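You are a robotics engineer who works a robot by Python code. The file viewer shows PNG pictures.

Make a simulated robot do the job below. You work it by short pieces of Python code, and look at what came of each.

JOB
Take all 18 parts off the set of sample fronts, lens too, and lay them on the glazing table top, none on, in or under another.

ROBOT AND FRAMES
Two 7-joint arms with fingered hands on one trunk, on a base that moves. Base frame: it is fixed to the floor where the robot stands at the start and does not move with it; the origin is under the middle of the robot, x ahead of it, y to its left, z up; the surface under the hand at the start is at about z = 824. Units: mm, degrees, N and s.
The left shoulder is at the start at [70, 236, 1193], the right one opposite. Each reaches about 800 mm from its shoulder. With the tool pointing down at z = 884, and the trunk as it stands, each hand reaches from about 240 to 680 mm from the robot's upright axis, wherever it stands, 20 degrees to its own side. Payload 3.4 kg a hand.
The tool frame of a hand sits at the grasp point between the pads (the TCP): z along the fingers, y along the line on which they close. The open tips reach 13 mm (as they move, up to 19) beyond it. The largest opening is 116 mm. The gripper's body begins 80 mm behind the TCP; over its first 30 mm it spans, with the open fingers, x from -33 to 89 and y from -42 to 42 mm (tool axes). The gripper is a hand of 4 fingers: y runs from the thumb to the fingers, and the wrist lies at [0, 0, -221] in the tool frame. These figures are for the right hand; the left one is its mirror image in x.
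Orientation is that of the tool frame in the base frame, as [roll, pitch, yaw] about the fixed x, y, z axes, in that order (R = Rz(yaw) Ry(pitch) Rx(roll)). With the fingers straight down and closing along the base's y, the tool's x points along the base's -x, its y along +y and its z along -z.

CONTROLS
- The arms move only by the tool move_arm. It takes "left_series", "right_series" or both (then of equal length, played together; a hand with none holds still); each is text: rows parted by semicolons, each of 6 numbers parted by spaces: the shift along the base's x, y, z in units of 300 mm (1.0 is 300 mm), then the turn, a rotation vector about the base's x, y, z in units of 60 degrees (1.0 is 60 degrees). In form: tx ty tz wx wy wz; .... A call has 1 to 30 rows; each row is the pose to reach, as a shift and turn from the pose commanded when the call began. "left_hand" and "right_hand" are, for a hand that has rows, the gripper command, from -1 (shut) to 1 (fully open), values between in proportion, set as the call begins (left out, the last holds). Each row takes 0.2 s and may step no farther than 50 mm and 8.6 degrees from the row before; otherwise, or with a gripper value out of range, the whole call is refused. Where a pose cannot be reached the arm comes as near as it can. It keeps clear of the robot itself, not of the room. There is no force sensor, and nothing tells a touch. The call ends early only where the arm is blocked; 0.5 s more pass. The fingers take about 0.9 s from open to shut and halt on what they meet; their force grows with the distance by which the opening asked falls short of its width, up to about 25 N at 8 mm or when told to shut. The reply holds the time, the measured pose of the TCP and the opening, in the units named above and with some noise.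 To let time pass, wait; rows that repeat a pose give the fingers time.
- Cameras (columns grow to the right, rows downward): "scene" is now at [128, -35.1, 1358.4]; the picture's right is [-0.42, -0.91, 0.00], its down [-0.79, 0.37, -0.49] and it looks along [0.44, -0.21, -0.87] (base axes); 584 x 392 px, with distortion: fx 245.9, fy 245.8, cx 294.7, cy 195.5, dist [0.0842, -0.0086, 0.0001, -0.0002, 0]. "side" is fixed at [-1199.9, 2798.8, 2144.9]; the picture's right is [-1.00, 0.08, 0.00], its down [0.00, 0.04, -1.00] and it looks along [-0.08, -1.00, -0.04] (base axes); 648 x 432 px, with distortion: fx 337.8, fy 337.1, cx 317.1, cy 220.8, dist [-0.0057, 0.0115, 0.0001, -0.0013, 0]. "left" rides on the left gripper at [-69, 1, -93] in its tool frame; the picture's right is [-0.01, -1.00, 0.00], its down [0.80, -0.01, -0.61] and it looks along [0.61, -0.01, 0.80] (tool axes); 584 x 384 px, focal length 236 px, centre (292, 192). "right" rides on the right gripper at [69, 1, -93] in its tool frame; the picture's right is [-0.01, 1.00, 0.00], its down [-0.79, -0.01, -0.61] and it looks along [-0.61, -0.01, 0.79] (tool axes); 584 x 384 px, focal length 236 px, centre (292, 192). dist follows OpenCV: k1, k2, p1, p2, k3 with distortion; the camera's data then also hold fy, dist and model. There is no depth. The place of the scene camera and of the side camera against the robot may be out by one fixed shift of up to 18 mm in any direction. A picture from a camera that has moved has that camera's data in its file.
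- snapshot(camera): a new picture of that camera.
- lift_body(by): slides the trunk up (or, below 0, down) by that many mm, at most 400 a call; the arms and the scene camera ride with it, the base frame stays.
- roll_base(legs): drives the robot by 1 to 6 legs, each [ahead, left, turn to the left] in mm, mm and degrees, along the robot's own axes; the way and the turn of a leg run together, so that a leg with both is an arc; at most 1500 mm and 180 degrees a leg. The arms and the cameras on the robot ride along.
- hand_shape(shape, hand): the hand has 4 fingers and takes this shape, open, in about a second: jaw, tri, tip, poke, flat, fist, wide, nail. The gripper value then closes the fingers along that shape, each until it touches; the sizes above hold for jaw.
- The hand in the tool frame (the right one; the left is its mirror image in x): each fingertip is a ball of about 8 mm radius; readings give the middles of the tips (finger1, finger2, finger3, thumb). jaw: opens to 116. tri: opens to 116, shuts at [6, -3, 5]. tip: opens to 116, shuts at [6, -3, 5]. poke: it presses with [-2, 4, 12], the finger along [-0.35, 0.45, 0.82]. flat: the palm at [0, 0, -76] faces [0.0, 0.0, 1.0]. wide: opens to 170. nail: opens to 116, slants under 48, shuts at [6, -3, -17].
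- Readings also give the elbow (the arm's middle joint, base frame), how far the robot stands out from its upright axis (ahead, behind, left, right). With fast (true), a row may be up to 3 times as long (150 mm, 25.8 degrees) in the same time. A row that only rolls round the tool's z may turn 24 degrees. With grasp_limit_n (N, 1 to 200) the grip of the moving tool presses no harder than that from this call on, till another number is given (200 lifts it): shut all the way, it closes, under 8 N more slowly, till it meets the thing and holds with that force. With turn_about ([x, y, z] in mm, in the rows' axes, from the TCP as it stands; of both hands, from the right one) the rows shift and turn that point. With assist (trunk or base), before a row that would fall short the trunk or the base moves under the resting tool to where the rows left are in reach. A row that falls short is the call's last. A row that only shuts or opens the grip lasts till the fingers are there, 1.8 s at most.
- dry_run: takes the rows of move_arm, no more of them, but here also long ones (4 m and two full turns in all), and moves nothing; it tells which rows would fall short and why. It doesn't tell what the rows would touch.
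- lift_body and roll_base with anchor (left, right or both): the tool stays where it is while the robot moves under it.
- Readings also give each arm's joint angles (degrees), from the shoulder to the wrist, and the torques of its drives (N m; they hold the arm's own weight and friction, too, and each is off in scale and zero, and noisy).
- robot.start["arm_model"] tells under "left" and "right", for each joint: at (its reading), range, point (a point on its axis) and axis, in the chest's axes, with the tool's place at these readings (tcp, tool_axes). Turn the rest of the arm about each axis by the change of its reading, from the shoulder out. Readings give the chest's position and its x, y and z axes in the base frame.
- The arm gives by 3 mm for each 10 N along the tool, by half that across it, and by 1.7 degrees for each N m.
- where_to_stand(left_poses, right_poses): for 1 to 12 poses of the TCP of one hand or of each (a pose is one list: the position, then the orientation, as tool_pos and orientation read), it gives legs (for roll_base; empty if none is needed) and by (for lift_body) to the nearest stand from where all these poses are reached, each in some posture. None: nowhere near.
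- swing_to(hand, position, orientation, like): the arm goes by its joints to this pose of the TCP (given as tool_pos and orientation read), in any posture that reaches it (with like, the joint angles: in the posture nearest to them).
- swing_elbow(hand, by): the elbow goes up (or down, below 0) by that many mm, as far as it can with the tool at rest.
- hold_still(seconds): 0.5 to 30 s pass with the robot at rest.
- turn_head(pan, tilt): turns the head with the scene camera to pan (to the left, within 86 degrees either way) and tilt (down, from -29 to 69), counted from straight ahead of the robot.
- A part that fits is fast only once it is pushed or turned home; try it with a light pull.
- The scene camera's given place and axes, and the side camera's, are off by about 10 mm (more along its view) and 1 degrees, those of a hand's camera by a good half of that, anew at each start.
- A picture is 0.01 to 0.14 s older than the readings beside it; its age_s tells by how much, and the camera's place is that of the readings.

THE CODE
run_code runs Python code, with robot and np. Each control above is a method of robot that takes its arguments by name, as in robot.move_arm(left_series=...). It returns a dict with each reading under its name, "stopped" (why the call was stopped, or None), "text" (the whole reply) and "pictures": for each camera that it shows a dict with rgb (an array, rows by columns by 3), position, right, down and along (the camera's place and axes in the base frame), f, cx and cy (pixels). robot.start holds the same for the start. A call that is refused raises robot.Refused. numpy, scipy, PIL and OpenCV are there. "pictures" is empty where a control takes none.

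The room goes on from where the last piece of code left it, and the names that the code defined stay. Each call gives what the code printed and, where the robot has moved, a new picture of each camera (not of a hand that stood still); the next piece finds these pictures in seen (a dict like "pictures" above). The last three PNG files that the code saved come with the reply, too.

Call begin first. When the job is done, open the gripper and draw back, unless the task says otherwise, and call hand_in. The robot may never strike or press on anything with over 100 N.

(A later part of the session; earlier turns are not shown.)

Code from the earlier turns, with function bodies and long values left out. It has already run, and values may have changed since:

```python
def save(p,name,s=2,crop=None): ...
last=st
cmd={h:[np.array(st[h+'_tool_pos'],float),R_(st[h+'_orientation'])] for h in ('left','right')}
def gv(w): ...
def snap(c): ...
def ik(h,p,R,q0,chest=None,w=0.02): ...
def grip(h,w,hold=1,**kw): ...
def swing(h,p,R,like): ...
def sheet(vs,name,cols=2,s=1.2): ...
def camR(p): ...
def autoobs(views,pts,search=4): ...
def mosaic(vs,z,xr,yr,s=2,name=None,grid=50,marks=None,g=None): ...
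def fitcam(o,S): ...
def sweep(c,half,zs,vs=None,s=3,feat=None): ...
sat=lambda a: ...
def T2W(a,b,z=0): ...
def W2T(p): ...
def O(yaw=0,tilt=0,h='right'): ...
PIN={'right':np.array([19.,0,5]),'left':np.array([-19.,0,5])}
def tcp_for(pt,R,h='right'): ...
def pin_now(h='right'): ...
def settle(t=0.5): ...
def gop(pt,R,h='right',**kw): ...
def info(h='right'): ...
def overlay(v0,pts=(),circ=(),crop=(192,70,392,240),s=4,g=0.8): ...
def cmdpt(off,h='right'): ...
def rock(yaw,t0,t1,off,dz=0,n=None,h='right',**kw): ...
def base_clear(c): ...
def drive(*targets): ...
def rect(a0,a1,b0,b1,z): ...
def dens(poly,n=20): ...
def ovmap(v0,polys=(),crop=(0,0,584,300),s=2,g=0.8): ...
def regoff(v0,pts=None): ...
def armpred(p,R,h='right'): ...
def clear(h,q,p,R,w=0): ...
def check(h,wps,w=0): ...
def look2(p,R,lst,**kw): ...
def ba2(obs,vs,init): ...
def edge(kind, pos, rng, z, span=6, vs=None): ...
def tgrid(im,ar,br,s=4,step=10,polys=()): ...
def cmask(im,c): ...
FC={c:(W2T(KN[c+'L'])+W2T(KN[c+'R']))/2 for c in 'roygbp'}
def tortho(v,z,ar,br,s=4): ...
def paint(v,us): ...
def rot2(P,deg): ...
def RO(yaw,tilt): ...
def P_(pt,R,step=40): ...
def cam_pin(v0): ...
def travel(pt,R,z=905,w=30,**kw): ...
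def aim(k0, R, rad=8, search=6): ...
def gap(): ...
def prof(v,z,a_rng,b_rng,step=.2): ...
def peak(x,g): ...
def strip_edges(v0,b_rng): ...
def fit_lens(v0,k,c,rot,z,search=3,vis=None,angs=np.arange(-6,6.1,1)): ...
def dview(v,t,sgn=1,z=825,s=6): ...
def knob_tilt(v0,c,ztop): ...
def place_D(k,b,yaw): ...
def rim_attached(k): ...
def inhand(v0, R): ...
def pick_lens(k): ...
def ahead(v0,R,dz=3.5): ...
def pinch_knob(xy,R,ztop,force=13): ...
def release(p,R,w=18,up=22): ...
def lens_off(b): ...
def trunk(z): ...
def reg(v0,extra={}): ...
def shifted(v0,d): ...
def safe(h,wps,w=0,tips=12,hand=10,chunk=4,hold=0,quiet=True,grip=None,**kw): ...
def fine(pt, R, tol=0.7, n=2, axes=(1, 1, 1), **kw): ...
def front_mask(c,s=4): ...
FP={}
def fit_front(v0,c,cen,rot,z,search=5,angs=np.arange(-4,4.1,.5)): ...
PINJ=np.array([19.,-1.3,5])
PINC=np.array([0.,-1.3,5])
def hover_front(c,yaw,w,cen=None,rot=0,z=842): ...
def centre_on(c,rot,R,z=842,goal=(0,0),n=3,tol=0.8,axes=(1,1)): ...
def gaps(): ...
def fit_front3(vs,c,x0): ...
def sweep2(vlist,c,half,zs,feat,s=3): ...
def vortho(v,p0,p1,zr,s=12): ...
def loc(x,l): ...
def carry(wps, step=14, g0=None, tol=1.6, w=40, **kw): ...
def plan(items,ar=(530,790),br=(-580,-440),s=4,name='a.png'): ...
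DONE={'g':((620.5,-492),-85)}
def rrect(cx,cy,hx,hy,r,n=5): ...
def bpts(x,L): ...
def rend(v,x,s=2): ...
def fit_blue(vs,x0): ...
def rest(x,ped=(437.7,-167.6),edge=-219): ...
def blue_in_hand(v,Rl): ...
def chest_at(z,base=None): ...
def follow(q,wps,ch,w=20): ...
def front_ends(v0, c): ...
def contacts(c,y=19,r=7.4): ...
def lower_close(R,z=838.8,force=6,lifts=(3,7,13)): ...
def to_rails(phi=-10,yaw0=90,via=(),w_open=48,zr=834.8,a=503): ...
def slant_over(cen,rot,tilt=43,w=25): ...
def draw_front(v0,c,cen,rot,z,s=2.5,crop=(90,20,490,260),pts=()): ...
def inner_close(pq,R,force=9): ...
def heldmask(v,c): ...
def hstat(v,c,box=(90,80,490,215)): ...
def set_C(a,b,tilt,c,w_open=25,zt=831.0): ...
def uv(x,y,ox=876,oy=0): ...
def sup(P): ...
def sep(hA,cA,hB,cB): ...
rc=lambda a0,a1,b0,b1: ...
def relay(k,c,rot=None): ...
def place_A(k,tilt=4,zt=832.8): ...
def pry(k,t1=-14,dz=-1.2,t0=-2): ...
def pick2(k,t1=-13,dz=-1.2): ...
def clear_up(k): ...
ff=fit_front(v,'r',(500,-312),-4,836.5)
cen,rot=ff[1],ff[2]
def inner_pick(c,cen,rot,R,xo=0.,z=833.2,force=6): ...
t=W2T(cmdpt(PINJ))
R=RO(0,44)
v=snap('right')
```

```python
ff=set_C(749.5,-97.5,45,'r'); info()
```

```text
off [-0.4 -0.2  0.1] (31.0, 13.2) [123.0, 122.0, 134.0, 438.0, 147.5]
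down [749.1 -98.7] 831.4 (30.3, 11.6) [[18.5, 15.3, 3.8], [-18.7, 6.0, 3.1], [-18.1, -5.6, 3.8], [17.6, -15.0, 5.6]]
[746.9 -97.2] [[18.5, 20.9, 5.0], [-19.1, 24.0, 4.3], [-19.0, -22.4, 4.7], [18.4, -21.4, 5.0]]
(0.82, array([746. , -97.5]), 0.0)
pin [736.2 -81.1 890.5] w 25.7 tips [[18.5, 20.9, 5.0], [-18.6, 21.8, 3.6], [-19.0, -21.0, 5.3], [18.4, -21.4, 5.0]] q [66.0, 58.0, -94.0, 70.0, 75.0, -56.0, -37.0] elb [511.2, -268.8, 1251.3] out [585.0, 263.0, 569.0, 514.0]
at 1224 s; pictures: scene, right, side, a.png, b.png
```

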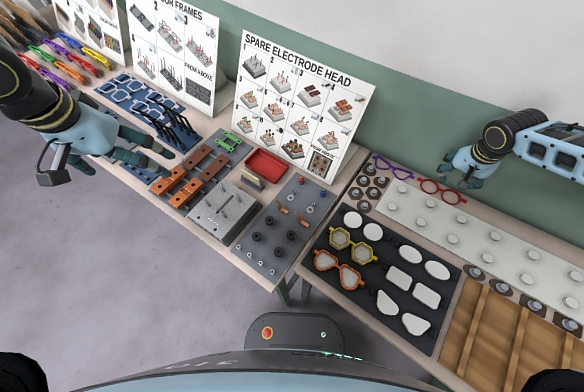

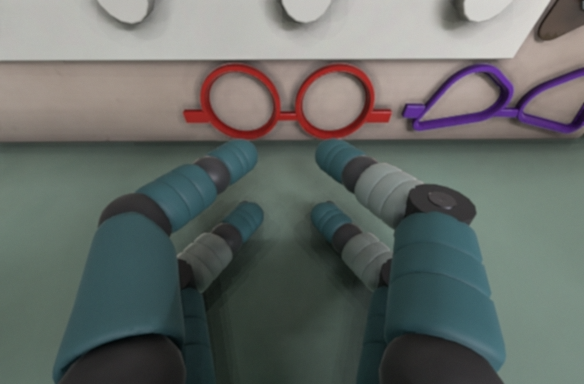

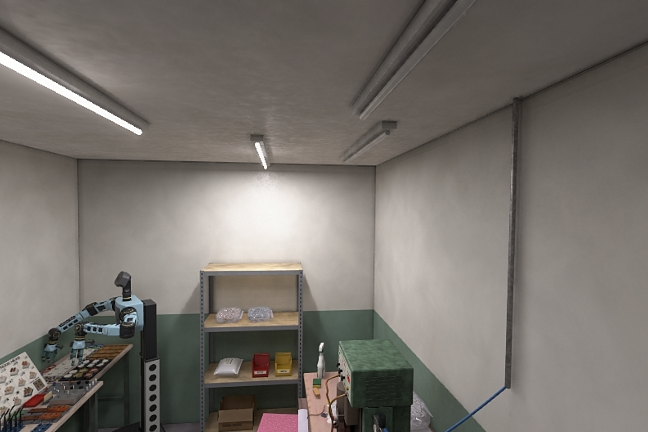

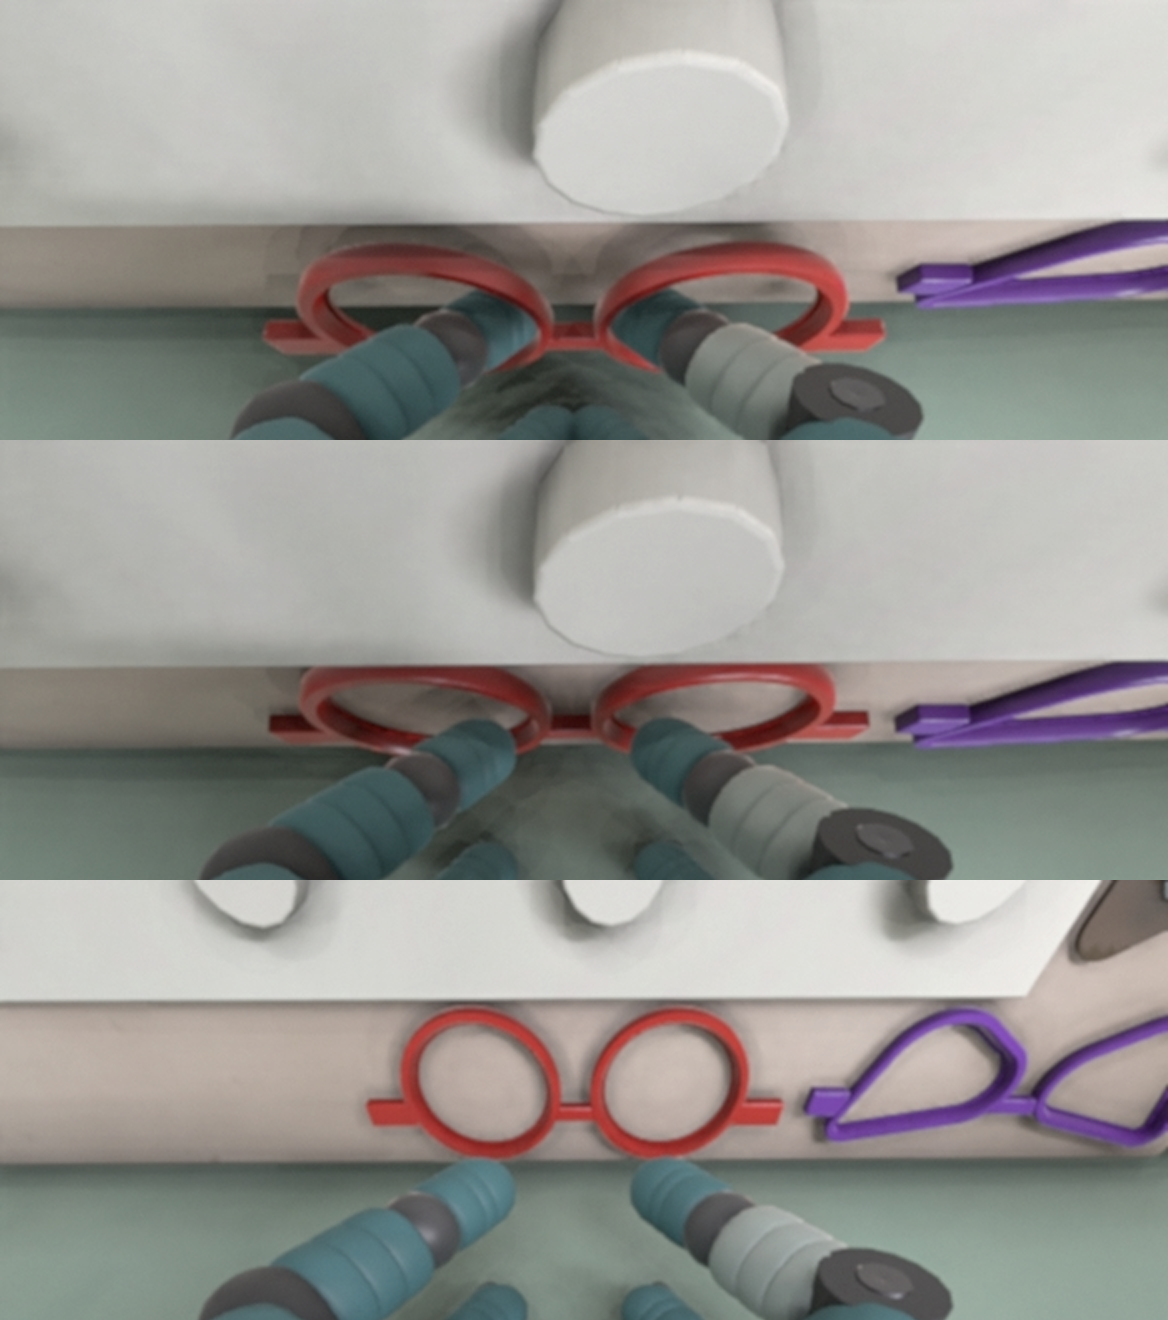

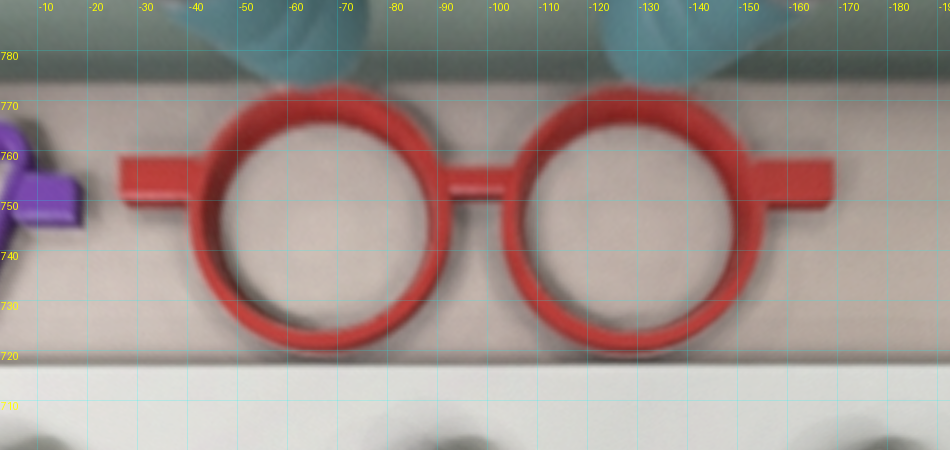

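```python
DONE['r']=((747,-97.5),0); WA=784
gop(T2W(700,-90,895),RO(0,10),step=15,quiet=True)
g=np.arange(-80,80,.5); X,Y=np.meshgrid(g,g,indexing='ij'); G=np.c_[X.ravel(),Y.ravel()]; ay=np.abs(G[:,1])
hx=np.max([np.abs(G[:,0]*np.cos(t)+(ay-34)*np.sin(t)) for t in np.radians([0,60,120])],0)
FP['y']=G[((hx>21.6)&(hx<25.9))|((ay<12)&(np.abs(G[:,0]-8)<2.6)&(hx>21.6))|((ay>56)&(ay<72)&(np.abs(G[:,0]-8)<4.5)&(hx>21.6))]
PIN['right']=PINC
ff,R,v=hover_front('y',90,50); info()
x3,sc_,X=fit_front3([v],'y',[*ff[1],842,ff[2],0,2]); print(x3.round(1),sc_)
save(draw_front(v,'y',ff[1],ff[2],842,crop=(90,0,490,280)),'a.png',1.2); print(contacts('y'))
```

```text
front (0.7, array([438.18581858,  39.69639798]), -1.5) map [435.7  38.2]
pin [433.7  46.8 879.6] w 80.6 tips [[18.9, 47.9, 5.2], [-18.3, 48.2, 3.9], [-19.1, -47.2, 3.7], [17.6, -48.2, 4.3]] q [69.0, 46.0, -109.0, 116.0, 60.0, -67.0, -68.0] elb [518.2, -215.2, 1238.0] out [439.0, 263.0, 569.0, 483.0]
[ 4.380e+02  3.710e+01  8.468e+02 -1.500e+00 -2.000e-01  1.800e+00] 0.7924187
[[ 32.9 -32.9]
 [ 32.9 -32.9]]
at 1230 s; pictures: scene, right, side, a.png
```

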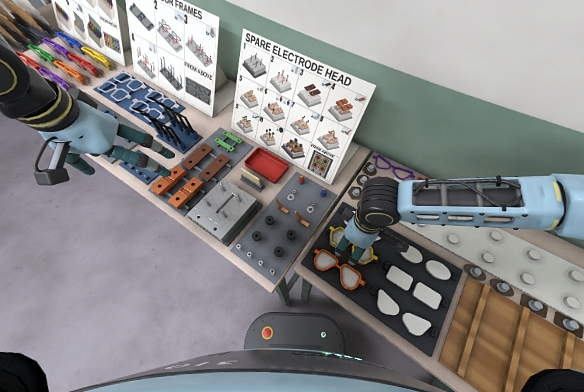

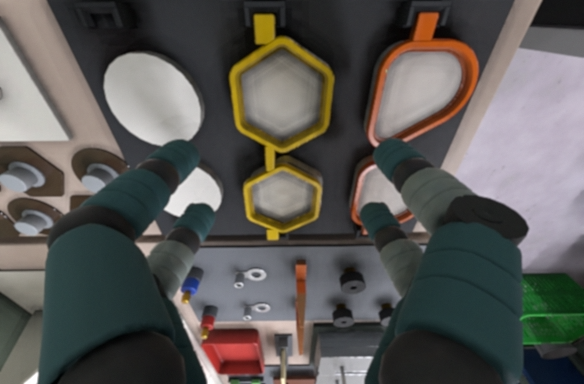

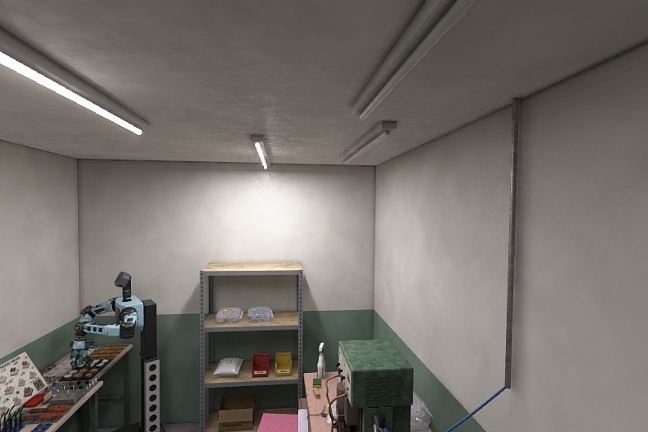

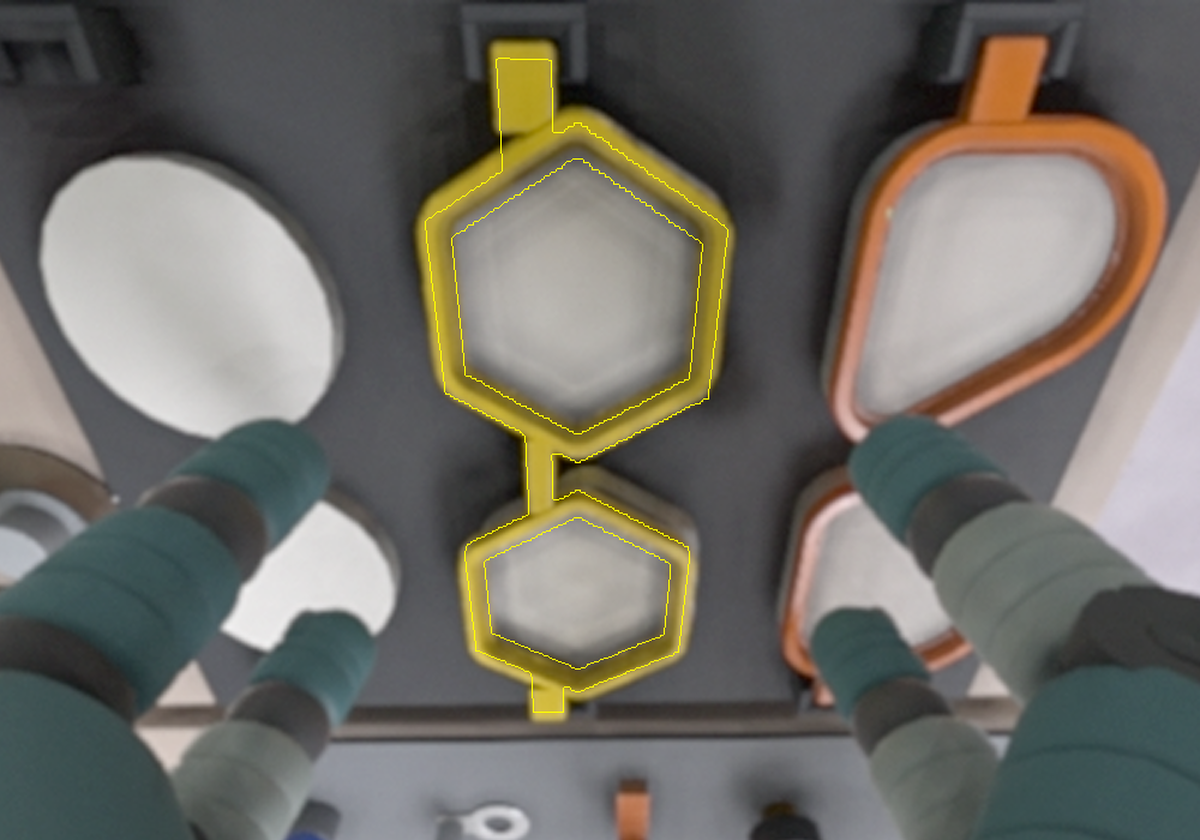

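```python
p=T2W(437.6,38.8,858); gop(p,R,step=8,hold=1,quiet=True,grip=gv(59)); 
ff=centre_on('y',-1.5,R,z=843.5,goal=(-0.6,0)); p=cmdpt(PINC); print(W2T(p))
p[2]=839.0; gop(p+[0,0,7],R,step=5,quiet=True); gop(p,R,step=2,hold=2,quiet=True); settle(); v=snap('right'); print(cam_pin(v),last['right_fingertips']); C_=(130,0,450,300); ims=[overlay(v,s=2,crop=C_)]
p=p+T2W(-1.3,0); gop(p,R,hold=1,quiet=True); grip('right',0,hold=5,grasp_limit_n=4); settle(); print(gaps()); ims.append(overlay(snap('right'),s=2,crop=C_))
grip('right',56,hold=4); settle(); v=snap('right'); ims.append(overlay(v,s=2,crop=C_)); sheet(ims,'a.png',3,.85); print(fit_front(v,'y',FC['y'],0,841.5),W2T(cam_pin(v)))
```

```text
centre 0.69 -2.0 [0.5 0.5]
[437.6  38.8]
[435.31140912  48.8171447  838.39907817] [[19.1, 38.2, 5.2], [-19.1, 37.4, 3.9], [-19.3, -37.6, 5.3], [17.2, -37.2, 4.1]]
(65.0, 61.9)
(0.71, array([436.18581858,  41.19639798]), 0.0) [436.96146692  38.73563803]
at 1239 s; pictures: scene, right, side, a.png
```

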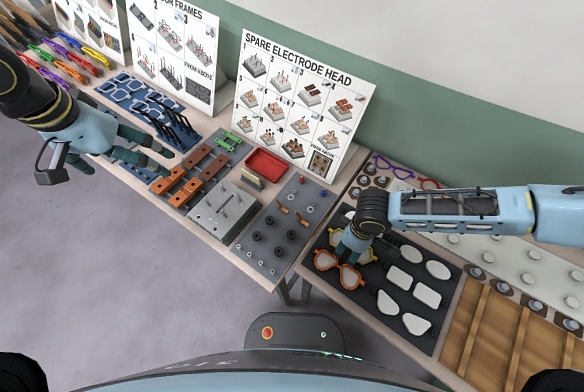

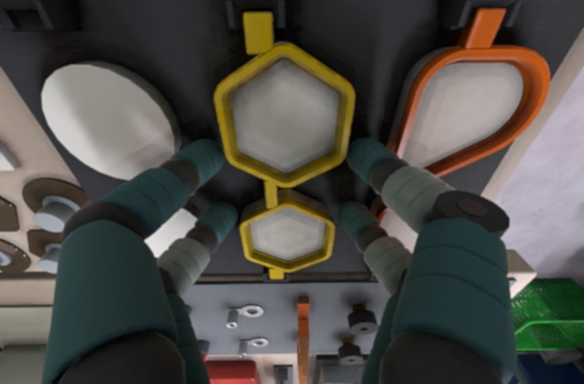

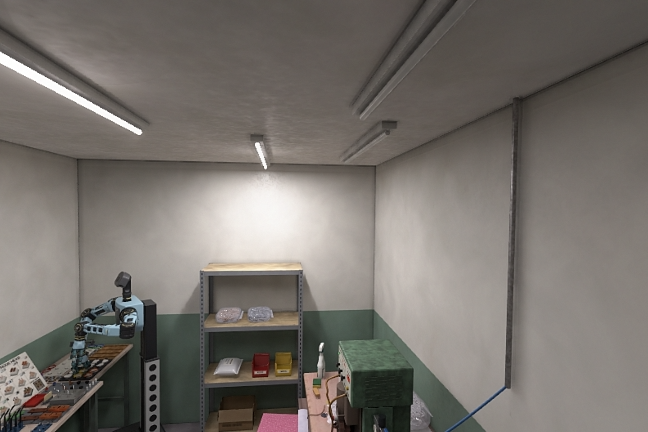

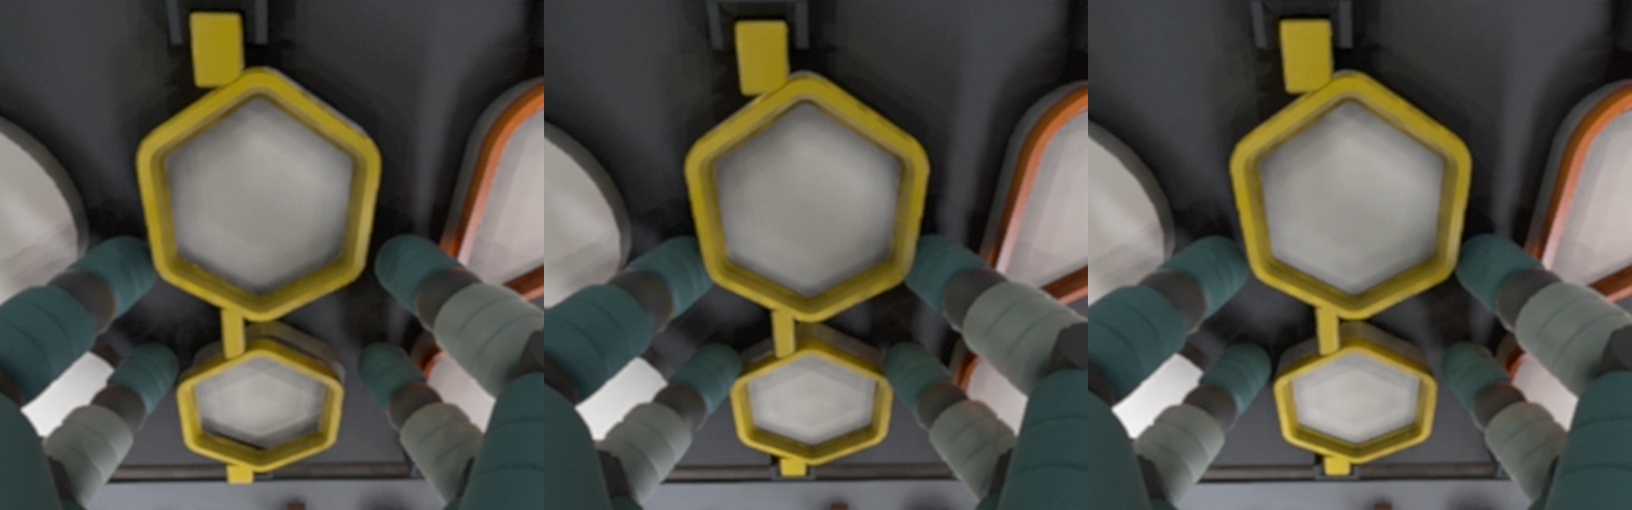

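```python
gop(p+T2W(0,1.6,3),R,hold=1,quiet=True); p=lower_close(R)
```

```text
down [434.8  51.5 839.6] [435.1  50.2 839.3] [435.2  51.  837.8]
closed [63.9 63.1] [[18.8, 31.3, 3.8], [-18.6, 30.5, 3.1], [-19.0, -32.6, 4.1], [18.0, -32.6, 3.7]]
3 (63.2, 63.1)
7 (63.2, 63.1)
13 (63.2, 63.1)
at 1247 s; pictures: scene, right, side, a.png
```

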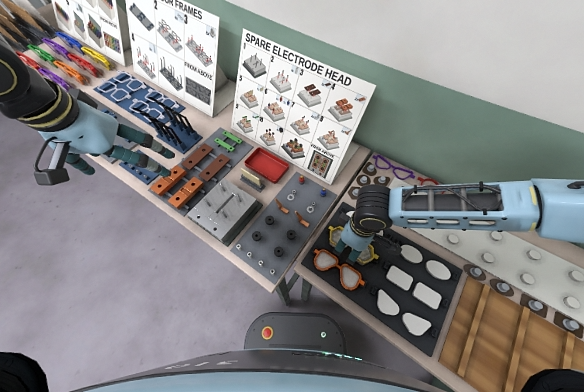

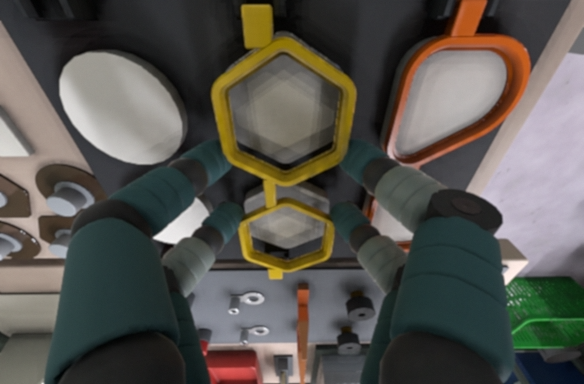

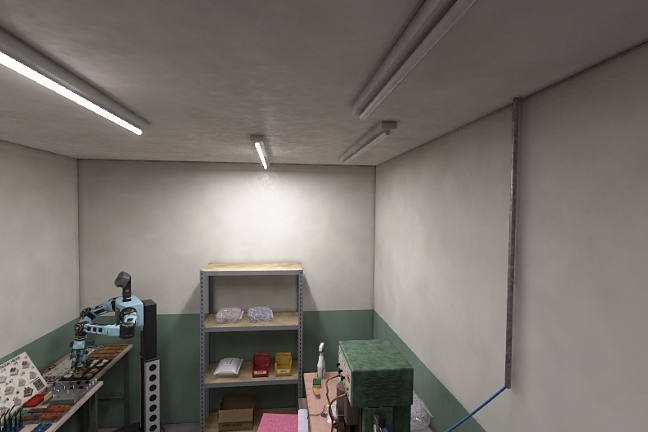

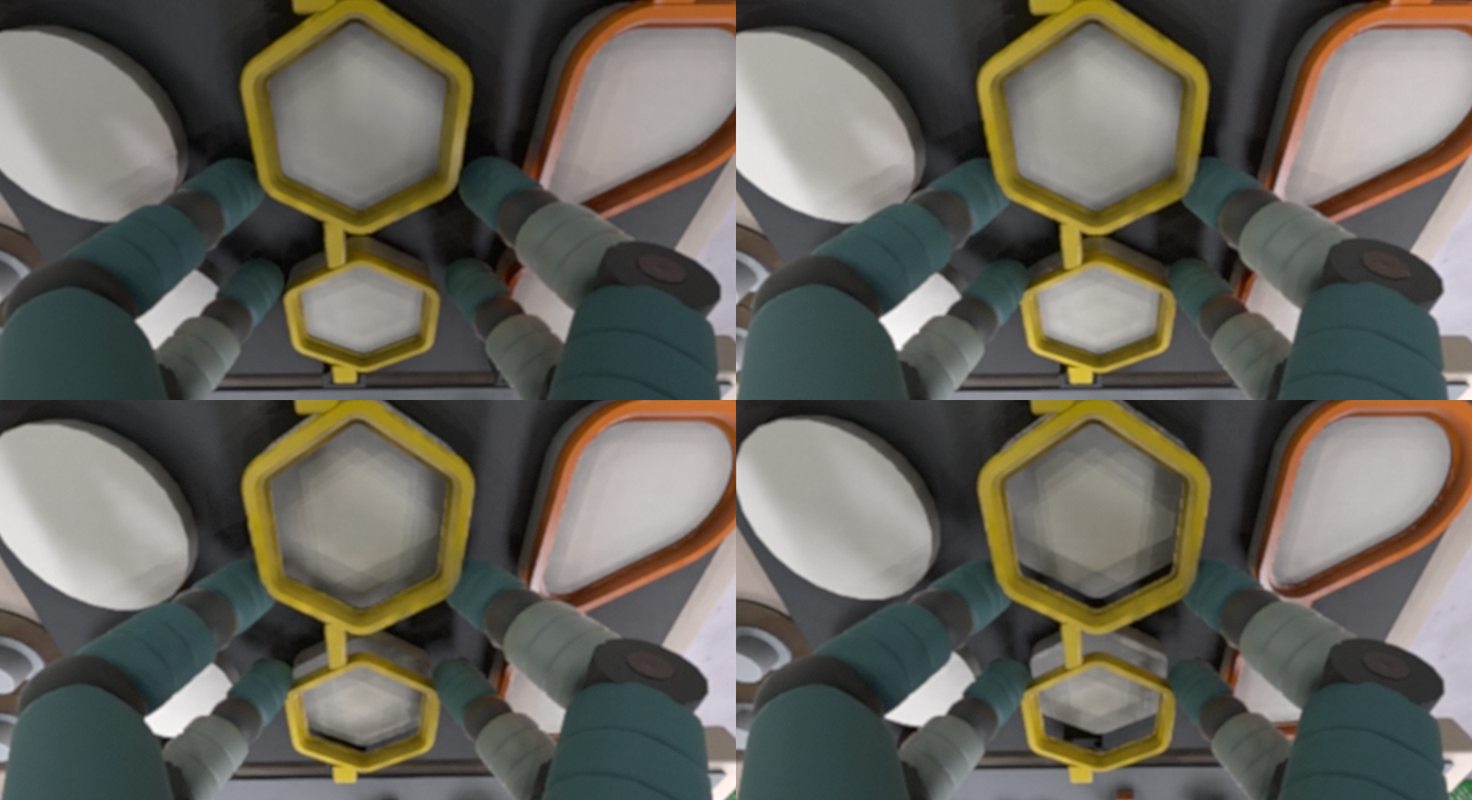

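```python
v=to_rails(phi=-4,via=[(480,-140,862,RO(88,0))],w_open=58,a=500); ff=fit_front(v,'y',(500,-312),-4,837.5); print(ff); info(); save(draw_front(v,'y',ff[1],ff[2],837.5,crop=(90,0,490,260)),'b.png',1)
```

```text
(np.float64(436.3), np.float64(40.39999999999999), 862) [63.2 63.1] [67, 44, -110, 112, 59, -65, -68]
(480, -140, 862) [63.2 63.1] [66, 81, -116, 123, 54, -53, -89]
(500, -312, 858) [62.6 62.4] [62, 105, -117, 115, 68, -39, -124]
down [ 499.7 -311.7] 835.6 (62.3, 62.4)
(0.95, array([ 498. , -312.5]), -4.0)
pin [ 509.7 -299.5  880.1] w 57.5 tips [[18.4, 37.3, 4.6], [-18.5, 36.4, 4.2], [-19.4, -37.4, 5.2], [19.3, -37.5, 5.0]] q [67.0, 109.0, -118.0, 117.0, 71.0, -43.0, -128.0] elb [358.3, -437.5, 1337.7] out [439.0, 263.0, 568.0, 562.0]
at 1265 s; pictures: scene, right, side, a.png, b.png
```

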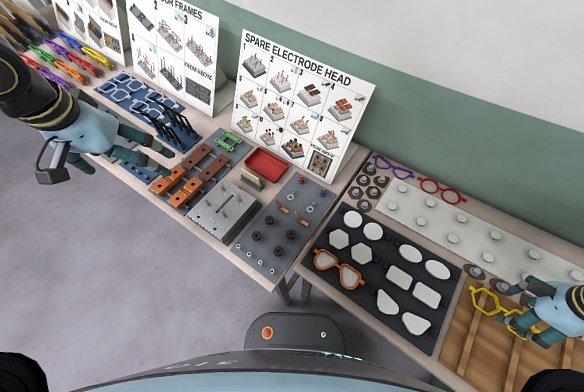

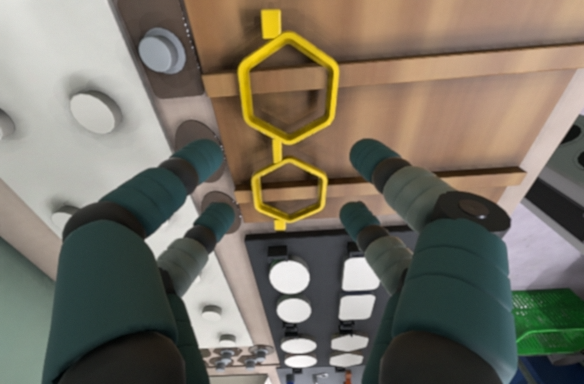

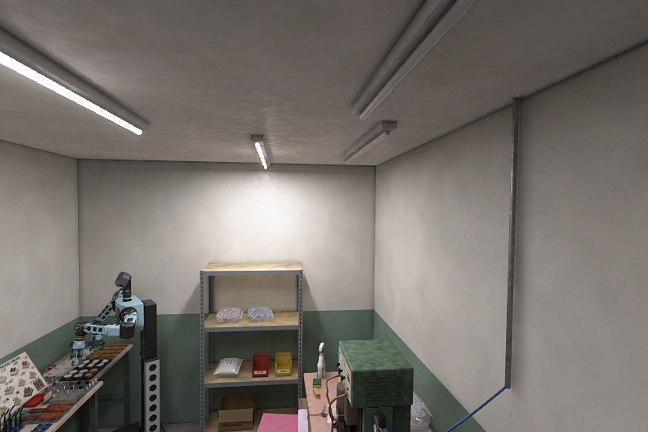

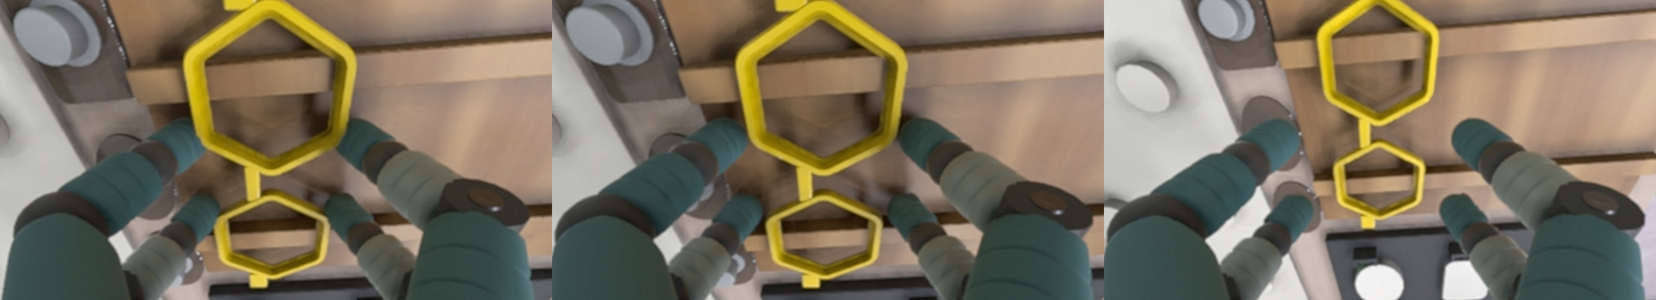

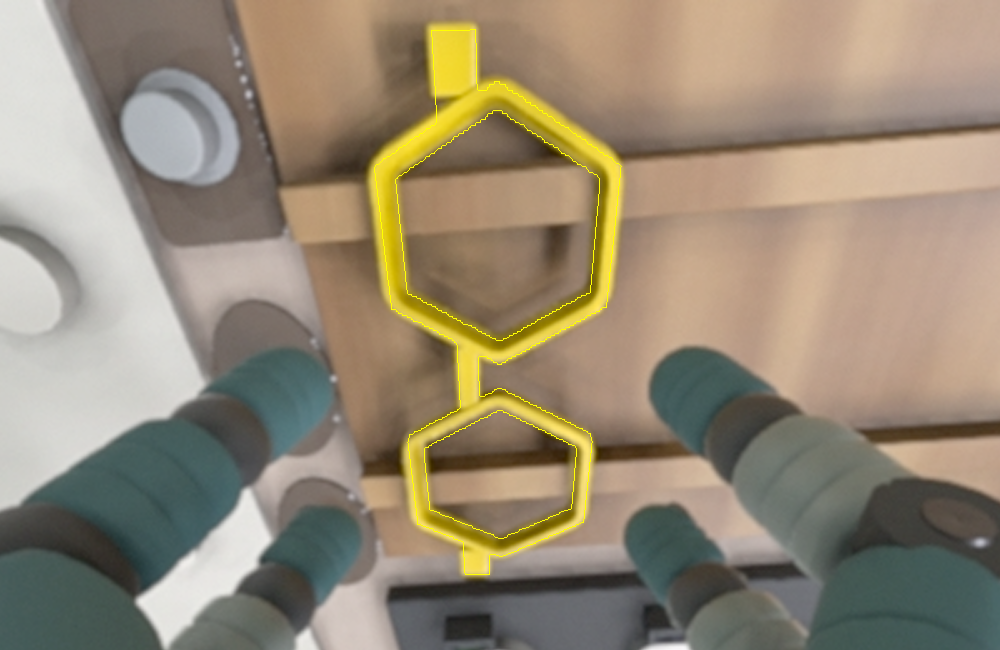

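```python
def reset_elbow():
    p=cmdpt(PIN['right']); Rr=cmd['right'][1]; safe('right',[P_([p[0],p[1],935],Rr,25)],w=50)
    q=np.array(last['right_joint angles']); like=q.copy(); like[0]=15; like[2]=-72
    qq,e=ik('right',cmd['right'][0],Rr,like,w=.02); print('to',qq.round(),e,clear('right',qq,cmd['right'][0],Rr)['elbow'])
    swing('right',cmd['right'][0].copy(),Rr,qq)
cen,rot=ff[1],ff[2]
reset_elbow()
R=slant_over(cen,rot,tilt=34,w=26); v=snap('right'); print(fit_front(v,'y',cen,rot,836.5)); save(draw_front(v,'y',cen,rot,836.5,crop=(90,0,490,240)),'b.png',1)
```

```text
to [  21.  117.  -77.  125.   83.  -33. -127.] 0.004257994747824251 84.90654554359475
right [505.6, -299.5, 940.5] [179.9, -0.2, -92.5] [20.1, 117.9, -75.9, 125.4, 83.6, -32.8, -127.0] [381.0, -403.0, 1419.9]
{'elb': 72, 'wri': 182, 'elbz': 403, 'lim': 15, 'q6': 30} 0.1 [32, 103, -109, 127, -21, -46, 49]
pin [ 504.7 -299.5  868.1] w 25.3 tips [[19.4, 20.6, 4.2], [-19.1, 20.3, 3.0], [-18.6, -21.2, 4.1], [19.5, -21.1, 5.6]] q [27.0, 102.0, -105.0, 127.0, -23.0, -48.0, 51.0] elb [397.5, -416.0, 1346.3] out [439.0, 263.0, 568.0, 573.0]
(0.93, array([ 499.5, -312. ]), -1.5)
at 1277 s; pictures: scene, right, side, b.png
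```

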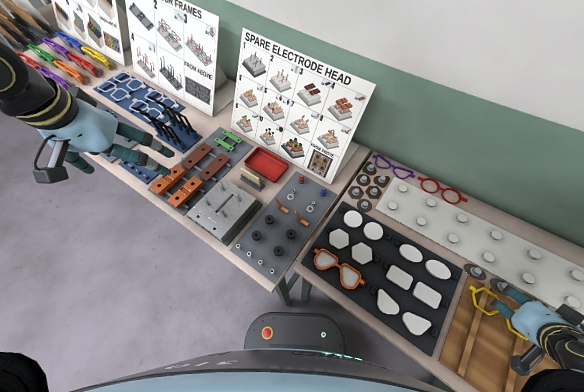

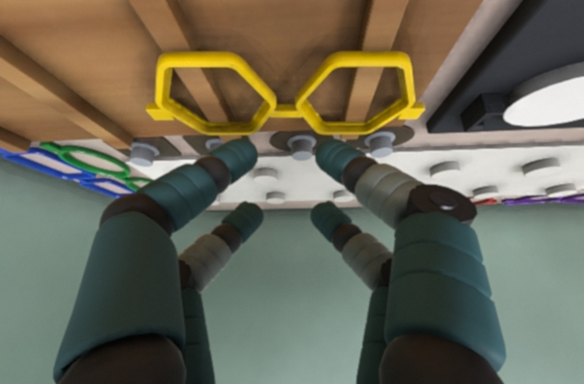

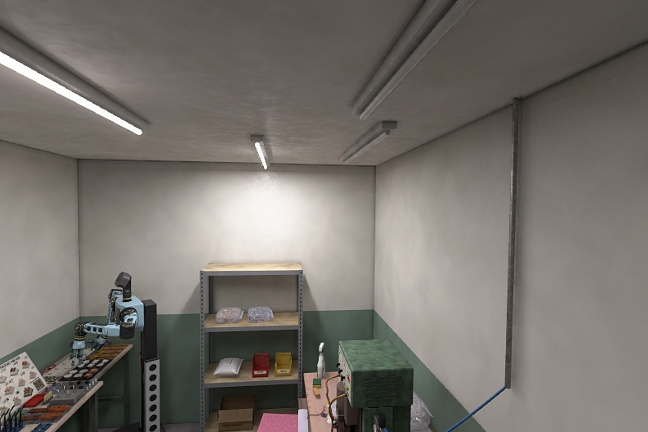

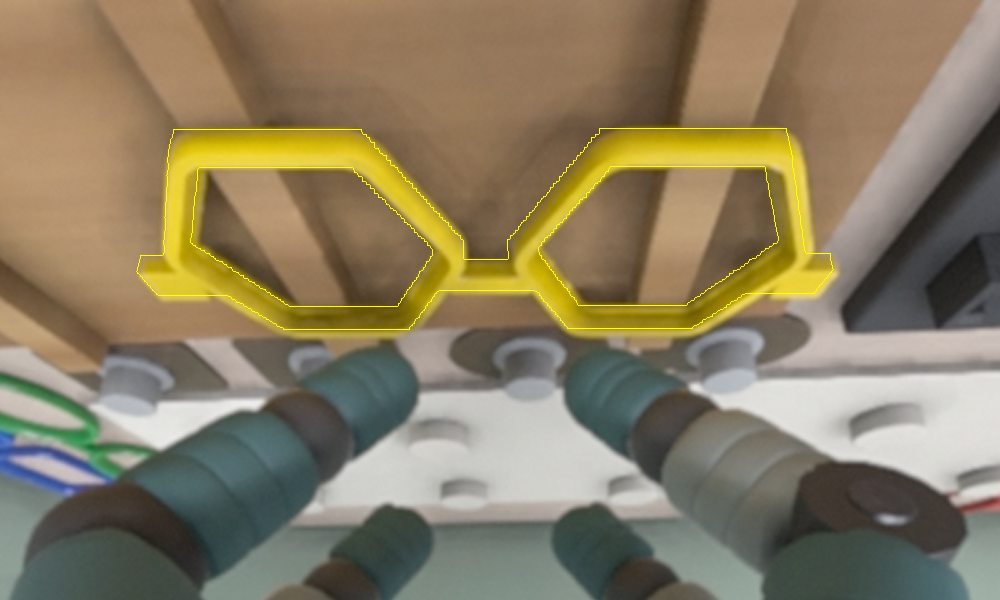

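```python
grip('right',29,hold=3); pq=inner_pick('y',(498.7,-312.2),-4,R,xo=0.0,z=833.6)
```

```text
down [ 499. -313.] 834.7 833.1 834.2 [[18.6, 22.0, 3.5], [-19.1, 22.2, 3.8], [-18.1, -23.4, 4.5], [16.6, -23.0, 5.0]]
closed (36.4, 12.8)
[123.0, 121.0, 134.0, 441.0, 145.6]
(34.6, 12.8) [123.0, 121.0, 133.0, 440.0, 145.1]
(34.6, 12.8) [123.0, 121.0, 133.0, 440.0, 145.3]
at 1290 s; pictures: scene, right, side, a.png
```

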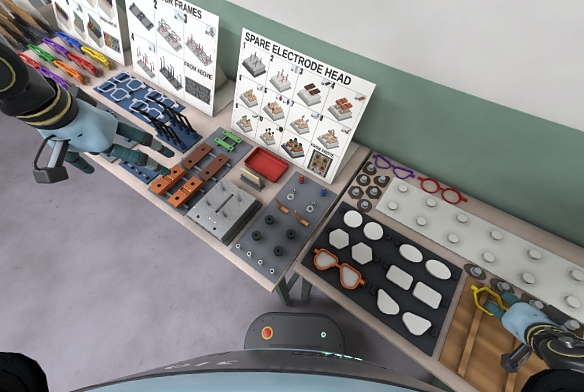

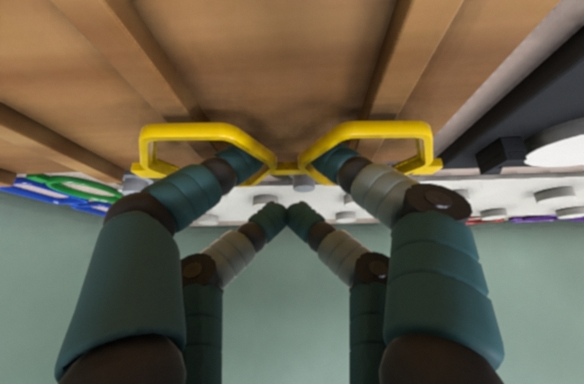

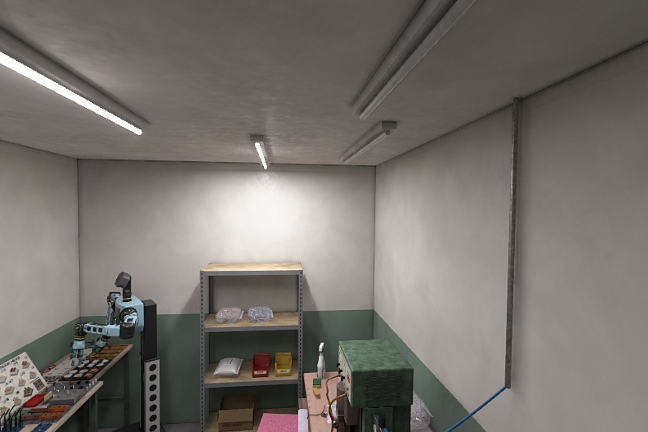

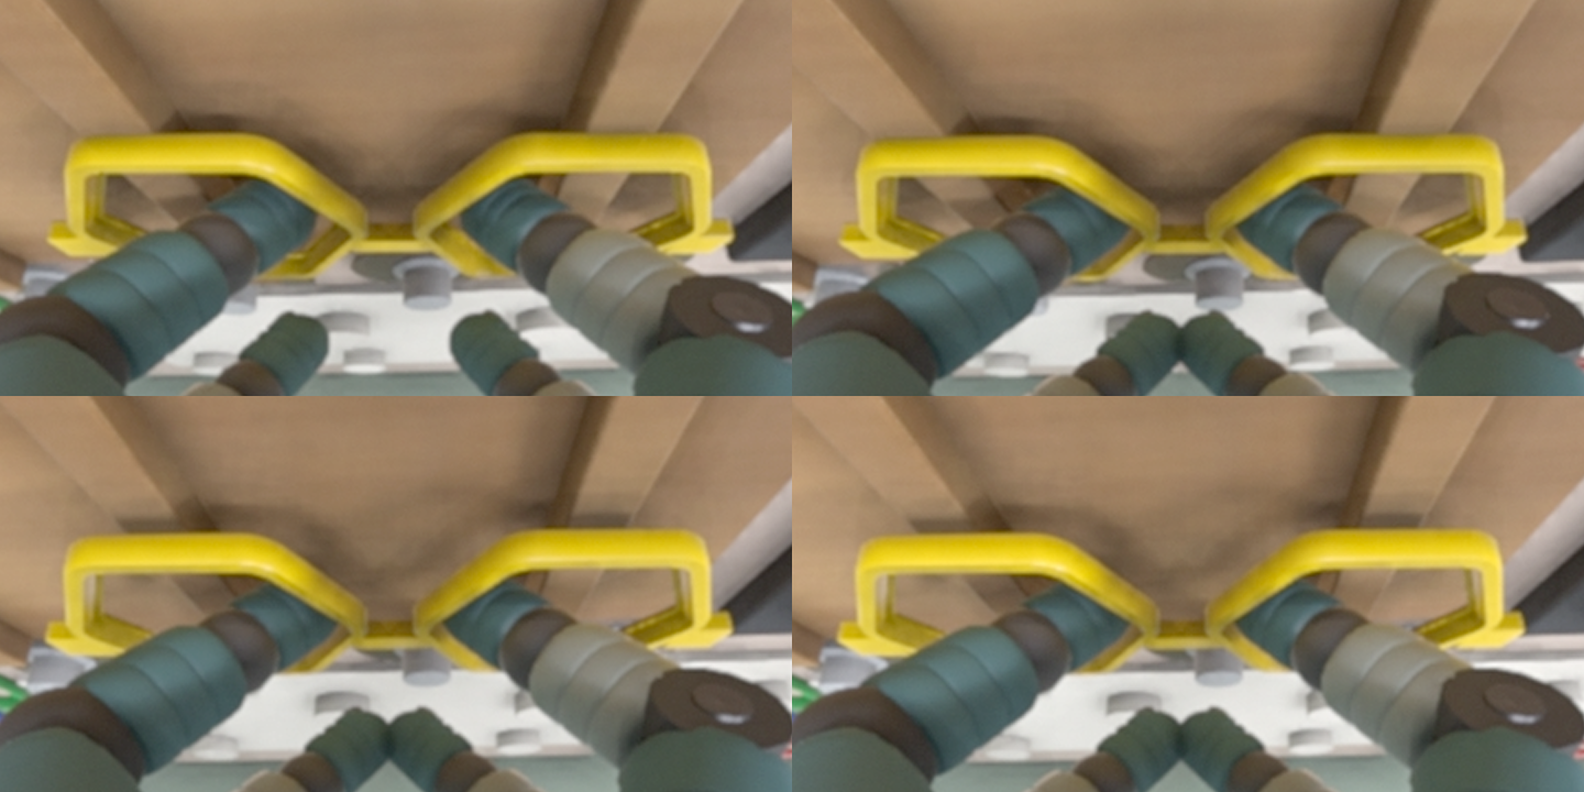

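```python
t=W2T(cmdpt(PINJ)); carry([(t[0],t[1],855,R)],step=5,w=10,tol=2.5)
carry([(640,-280,854,RO(0,35)),(715,-255,852,RO(0,39))],step=15,w=10,tips=8,tol=2.5)
R=RO(0,46); carry([(738,-252,846,R)],step=8,w=10,tips=5,tol=2.5); gop(T2W(738,-252,846),R,hold=1,quiet=True); settle(); v=snap('right'); print(hstat(v,'y')); info(); print(W2T(cam_pin(v)),cam_pin(v)[2])
save(ovmap(v,crop=(0,0,584,300)),'a.png',1)
```

```text
(np.float64(498.2982460672628), np.float64(-313.15292106904604), 855) [34.6 12.8] [26, 100, -105, 124, -23, -48, 52]
(640, -280, 854) [34.6 12.8] [32, 92, -89, 106, 5, -33, 24]
(715, -255, 852) [34.6 12.8] [40, 82, -90, 92, 11, -31, 16]
(738, -252, 846) [34.6 12.8] [37, 78, -88, 88, -4, -34, 28]
[124.0, 122.0, 134.0, 438.0, 145.5]
pin [ 744.3 -232.6  844.9] w 14.9 tips [[19.2, 16.7, 3.4], [-18.4, 6.4, 4.0], [-19.6, -6.4, 3.8], [18.3, -17.9, 4.3]] q [37.0, 78.0, -88.0, 88.0, -4.0, -34.0, 28.0] elb [450.6, -367.1, 1252.6] out [475.0, 263.0, 568.0, 603.0]
[ 739.30313238 -252.39917768] 845.5311833882308
at 1298 s; pictures: scene, right, side, a.png
```

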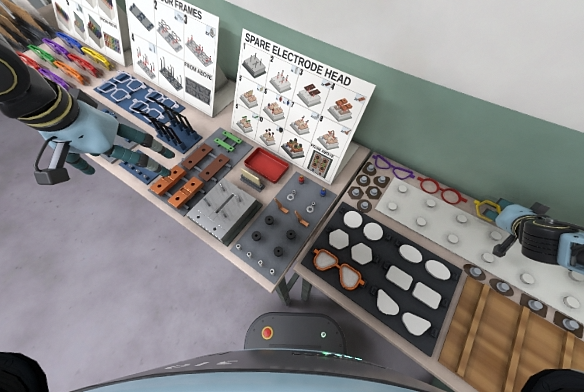

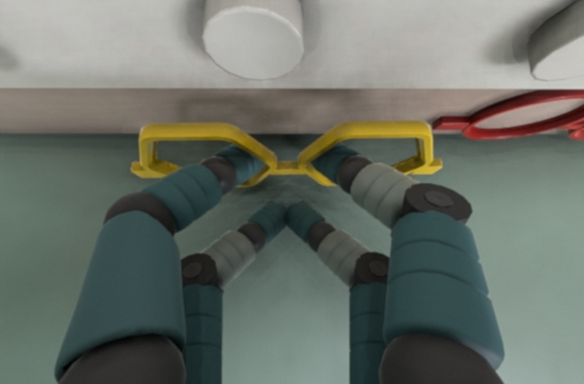

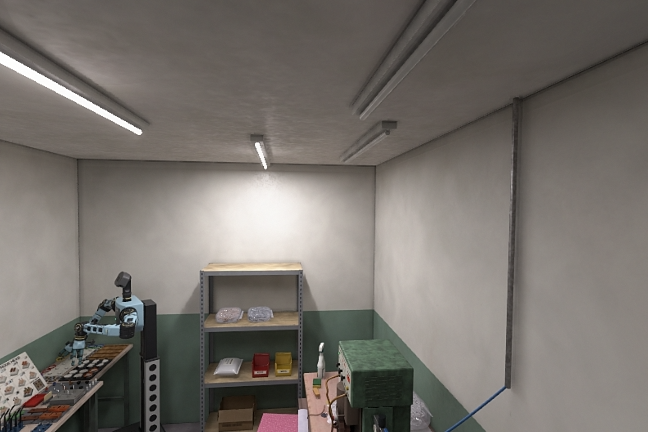

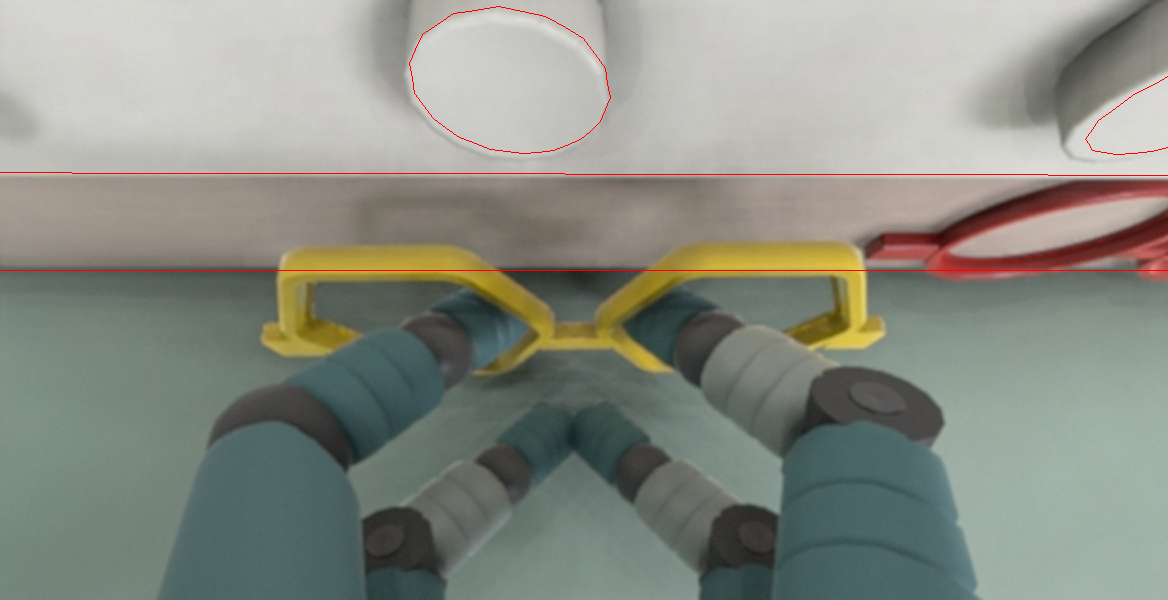

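```python
ff=set_C(748.0,-251.5,47,'y',w_open=28); info()
```

```text
off [-0.8 -0.4  0.8] (34.6, 12.8) [124.0, 122.0, 134.0, 438.0, 145.5]
down [ 749.1 -250.7] 831.7 (34.6, 12.8) [[19.2, 16.7, 3.4], [-18.4, 6.4, 4.0], [-19.6, -6.4, 3.8], [18.3, -17.9, 4.3]]
[ 749.2 -250.9] [[19.2, 22.5, 4.8], [-18.5, 22.8, 3.5], [-19.3, -22.6, 4.6], [17.6, -22.1, 3.7]]
(0.94, array([ 748. , -250.5]), 0.0)
pin [ 740.6 -232.8  888.6] w 28.6 tips [[19.2, 22.5, 4.8], [-18.5, 22.8, 3.5], [-19.3, -22.6, 4.6], [17.6, -22.1, 3.7]] q [55.0, 76.0, -86.0, 73.0, 82.0, -49.0, -54.0] elb [472.4, -345.5, 1267.2] out [499.0, 263.0, 568.0, 626.0]
at 1307 s; pictures: scene, right, side, a.png, b.png
```

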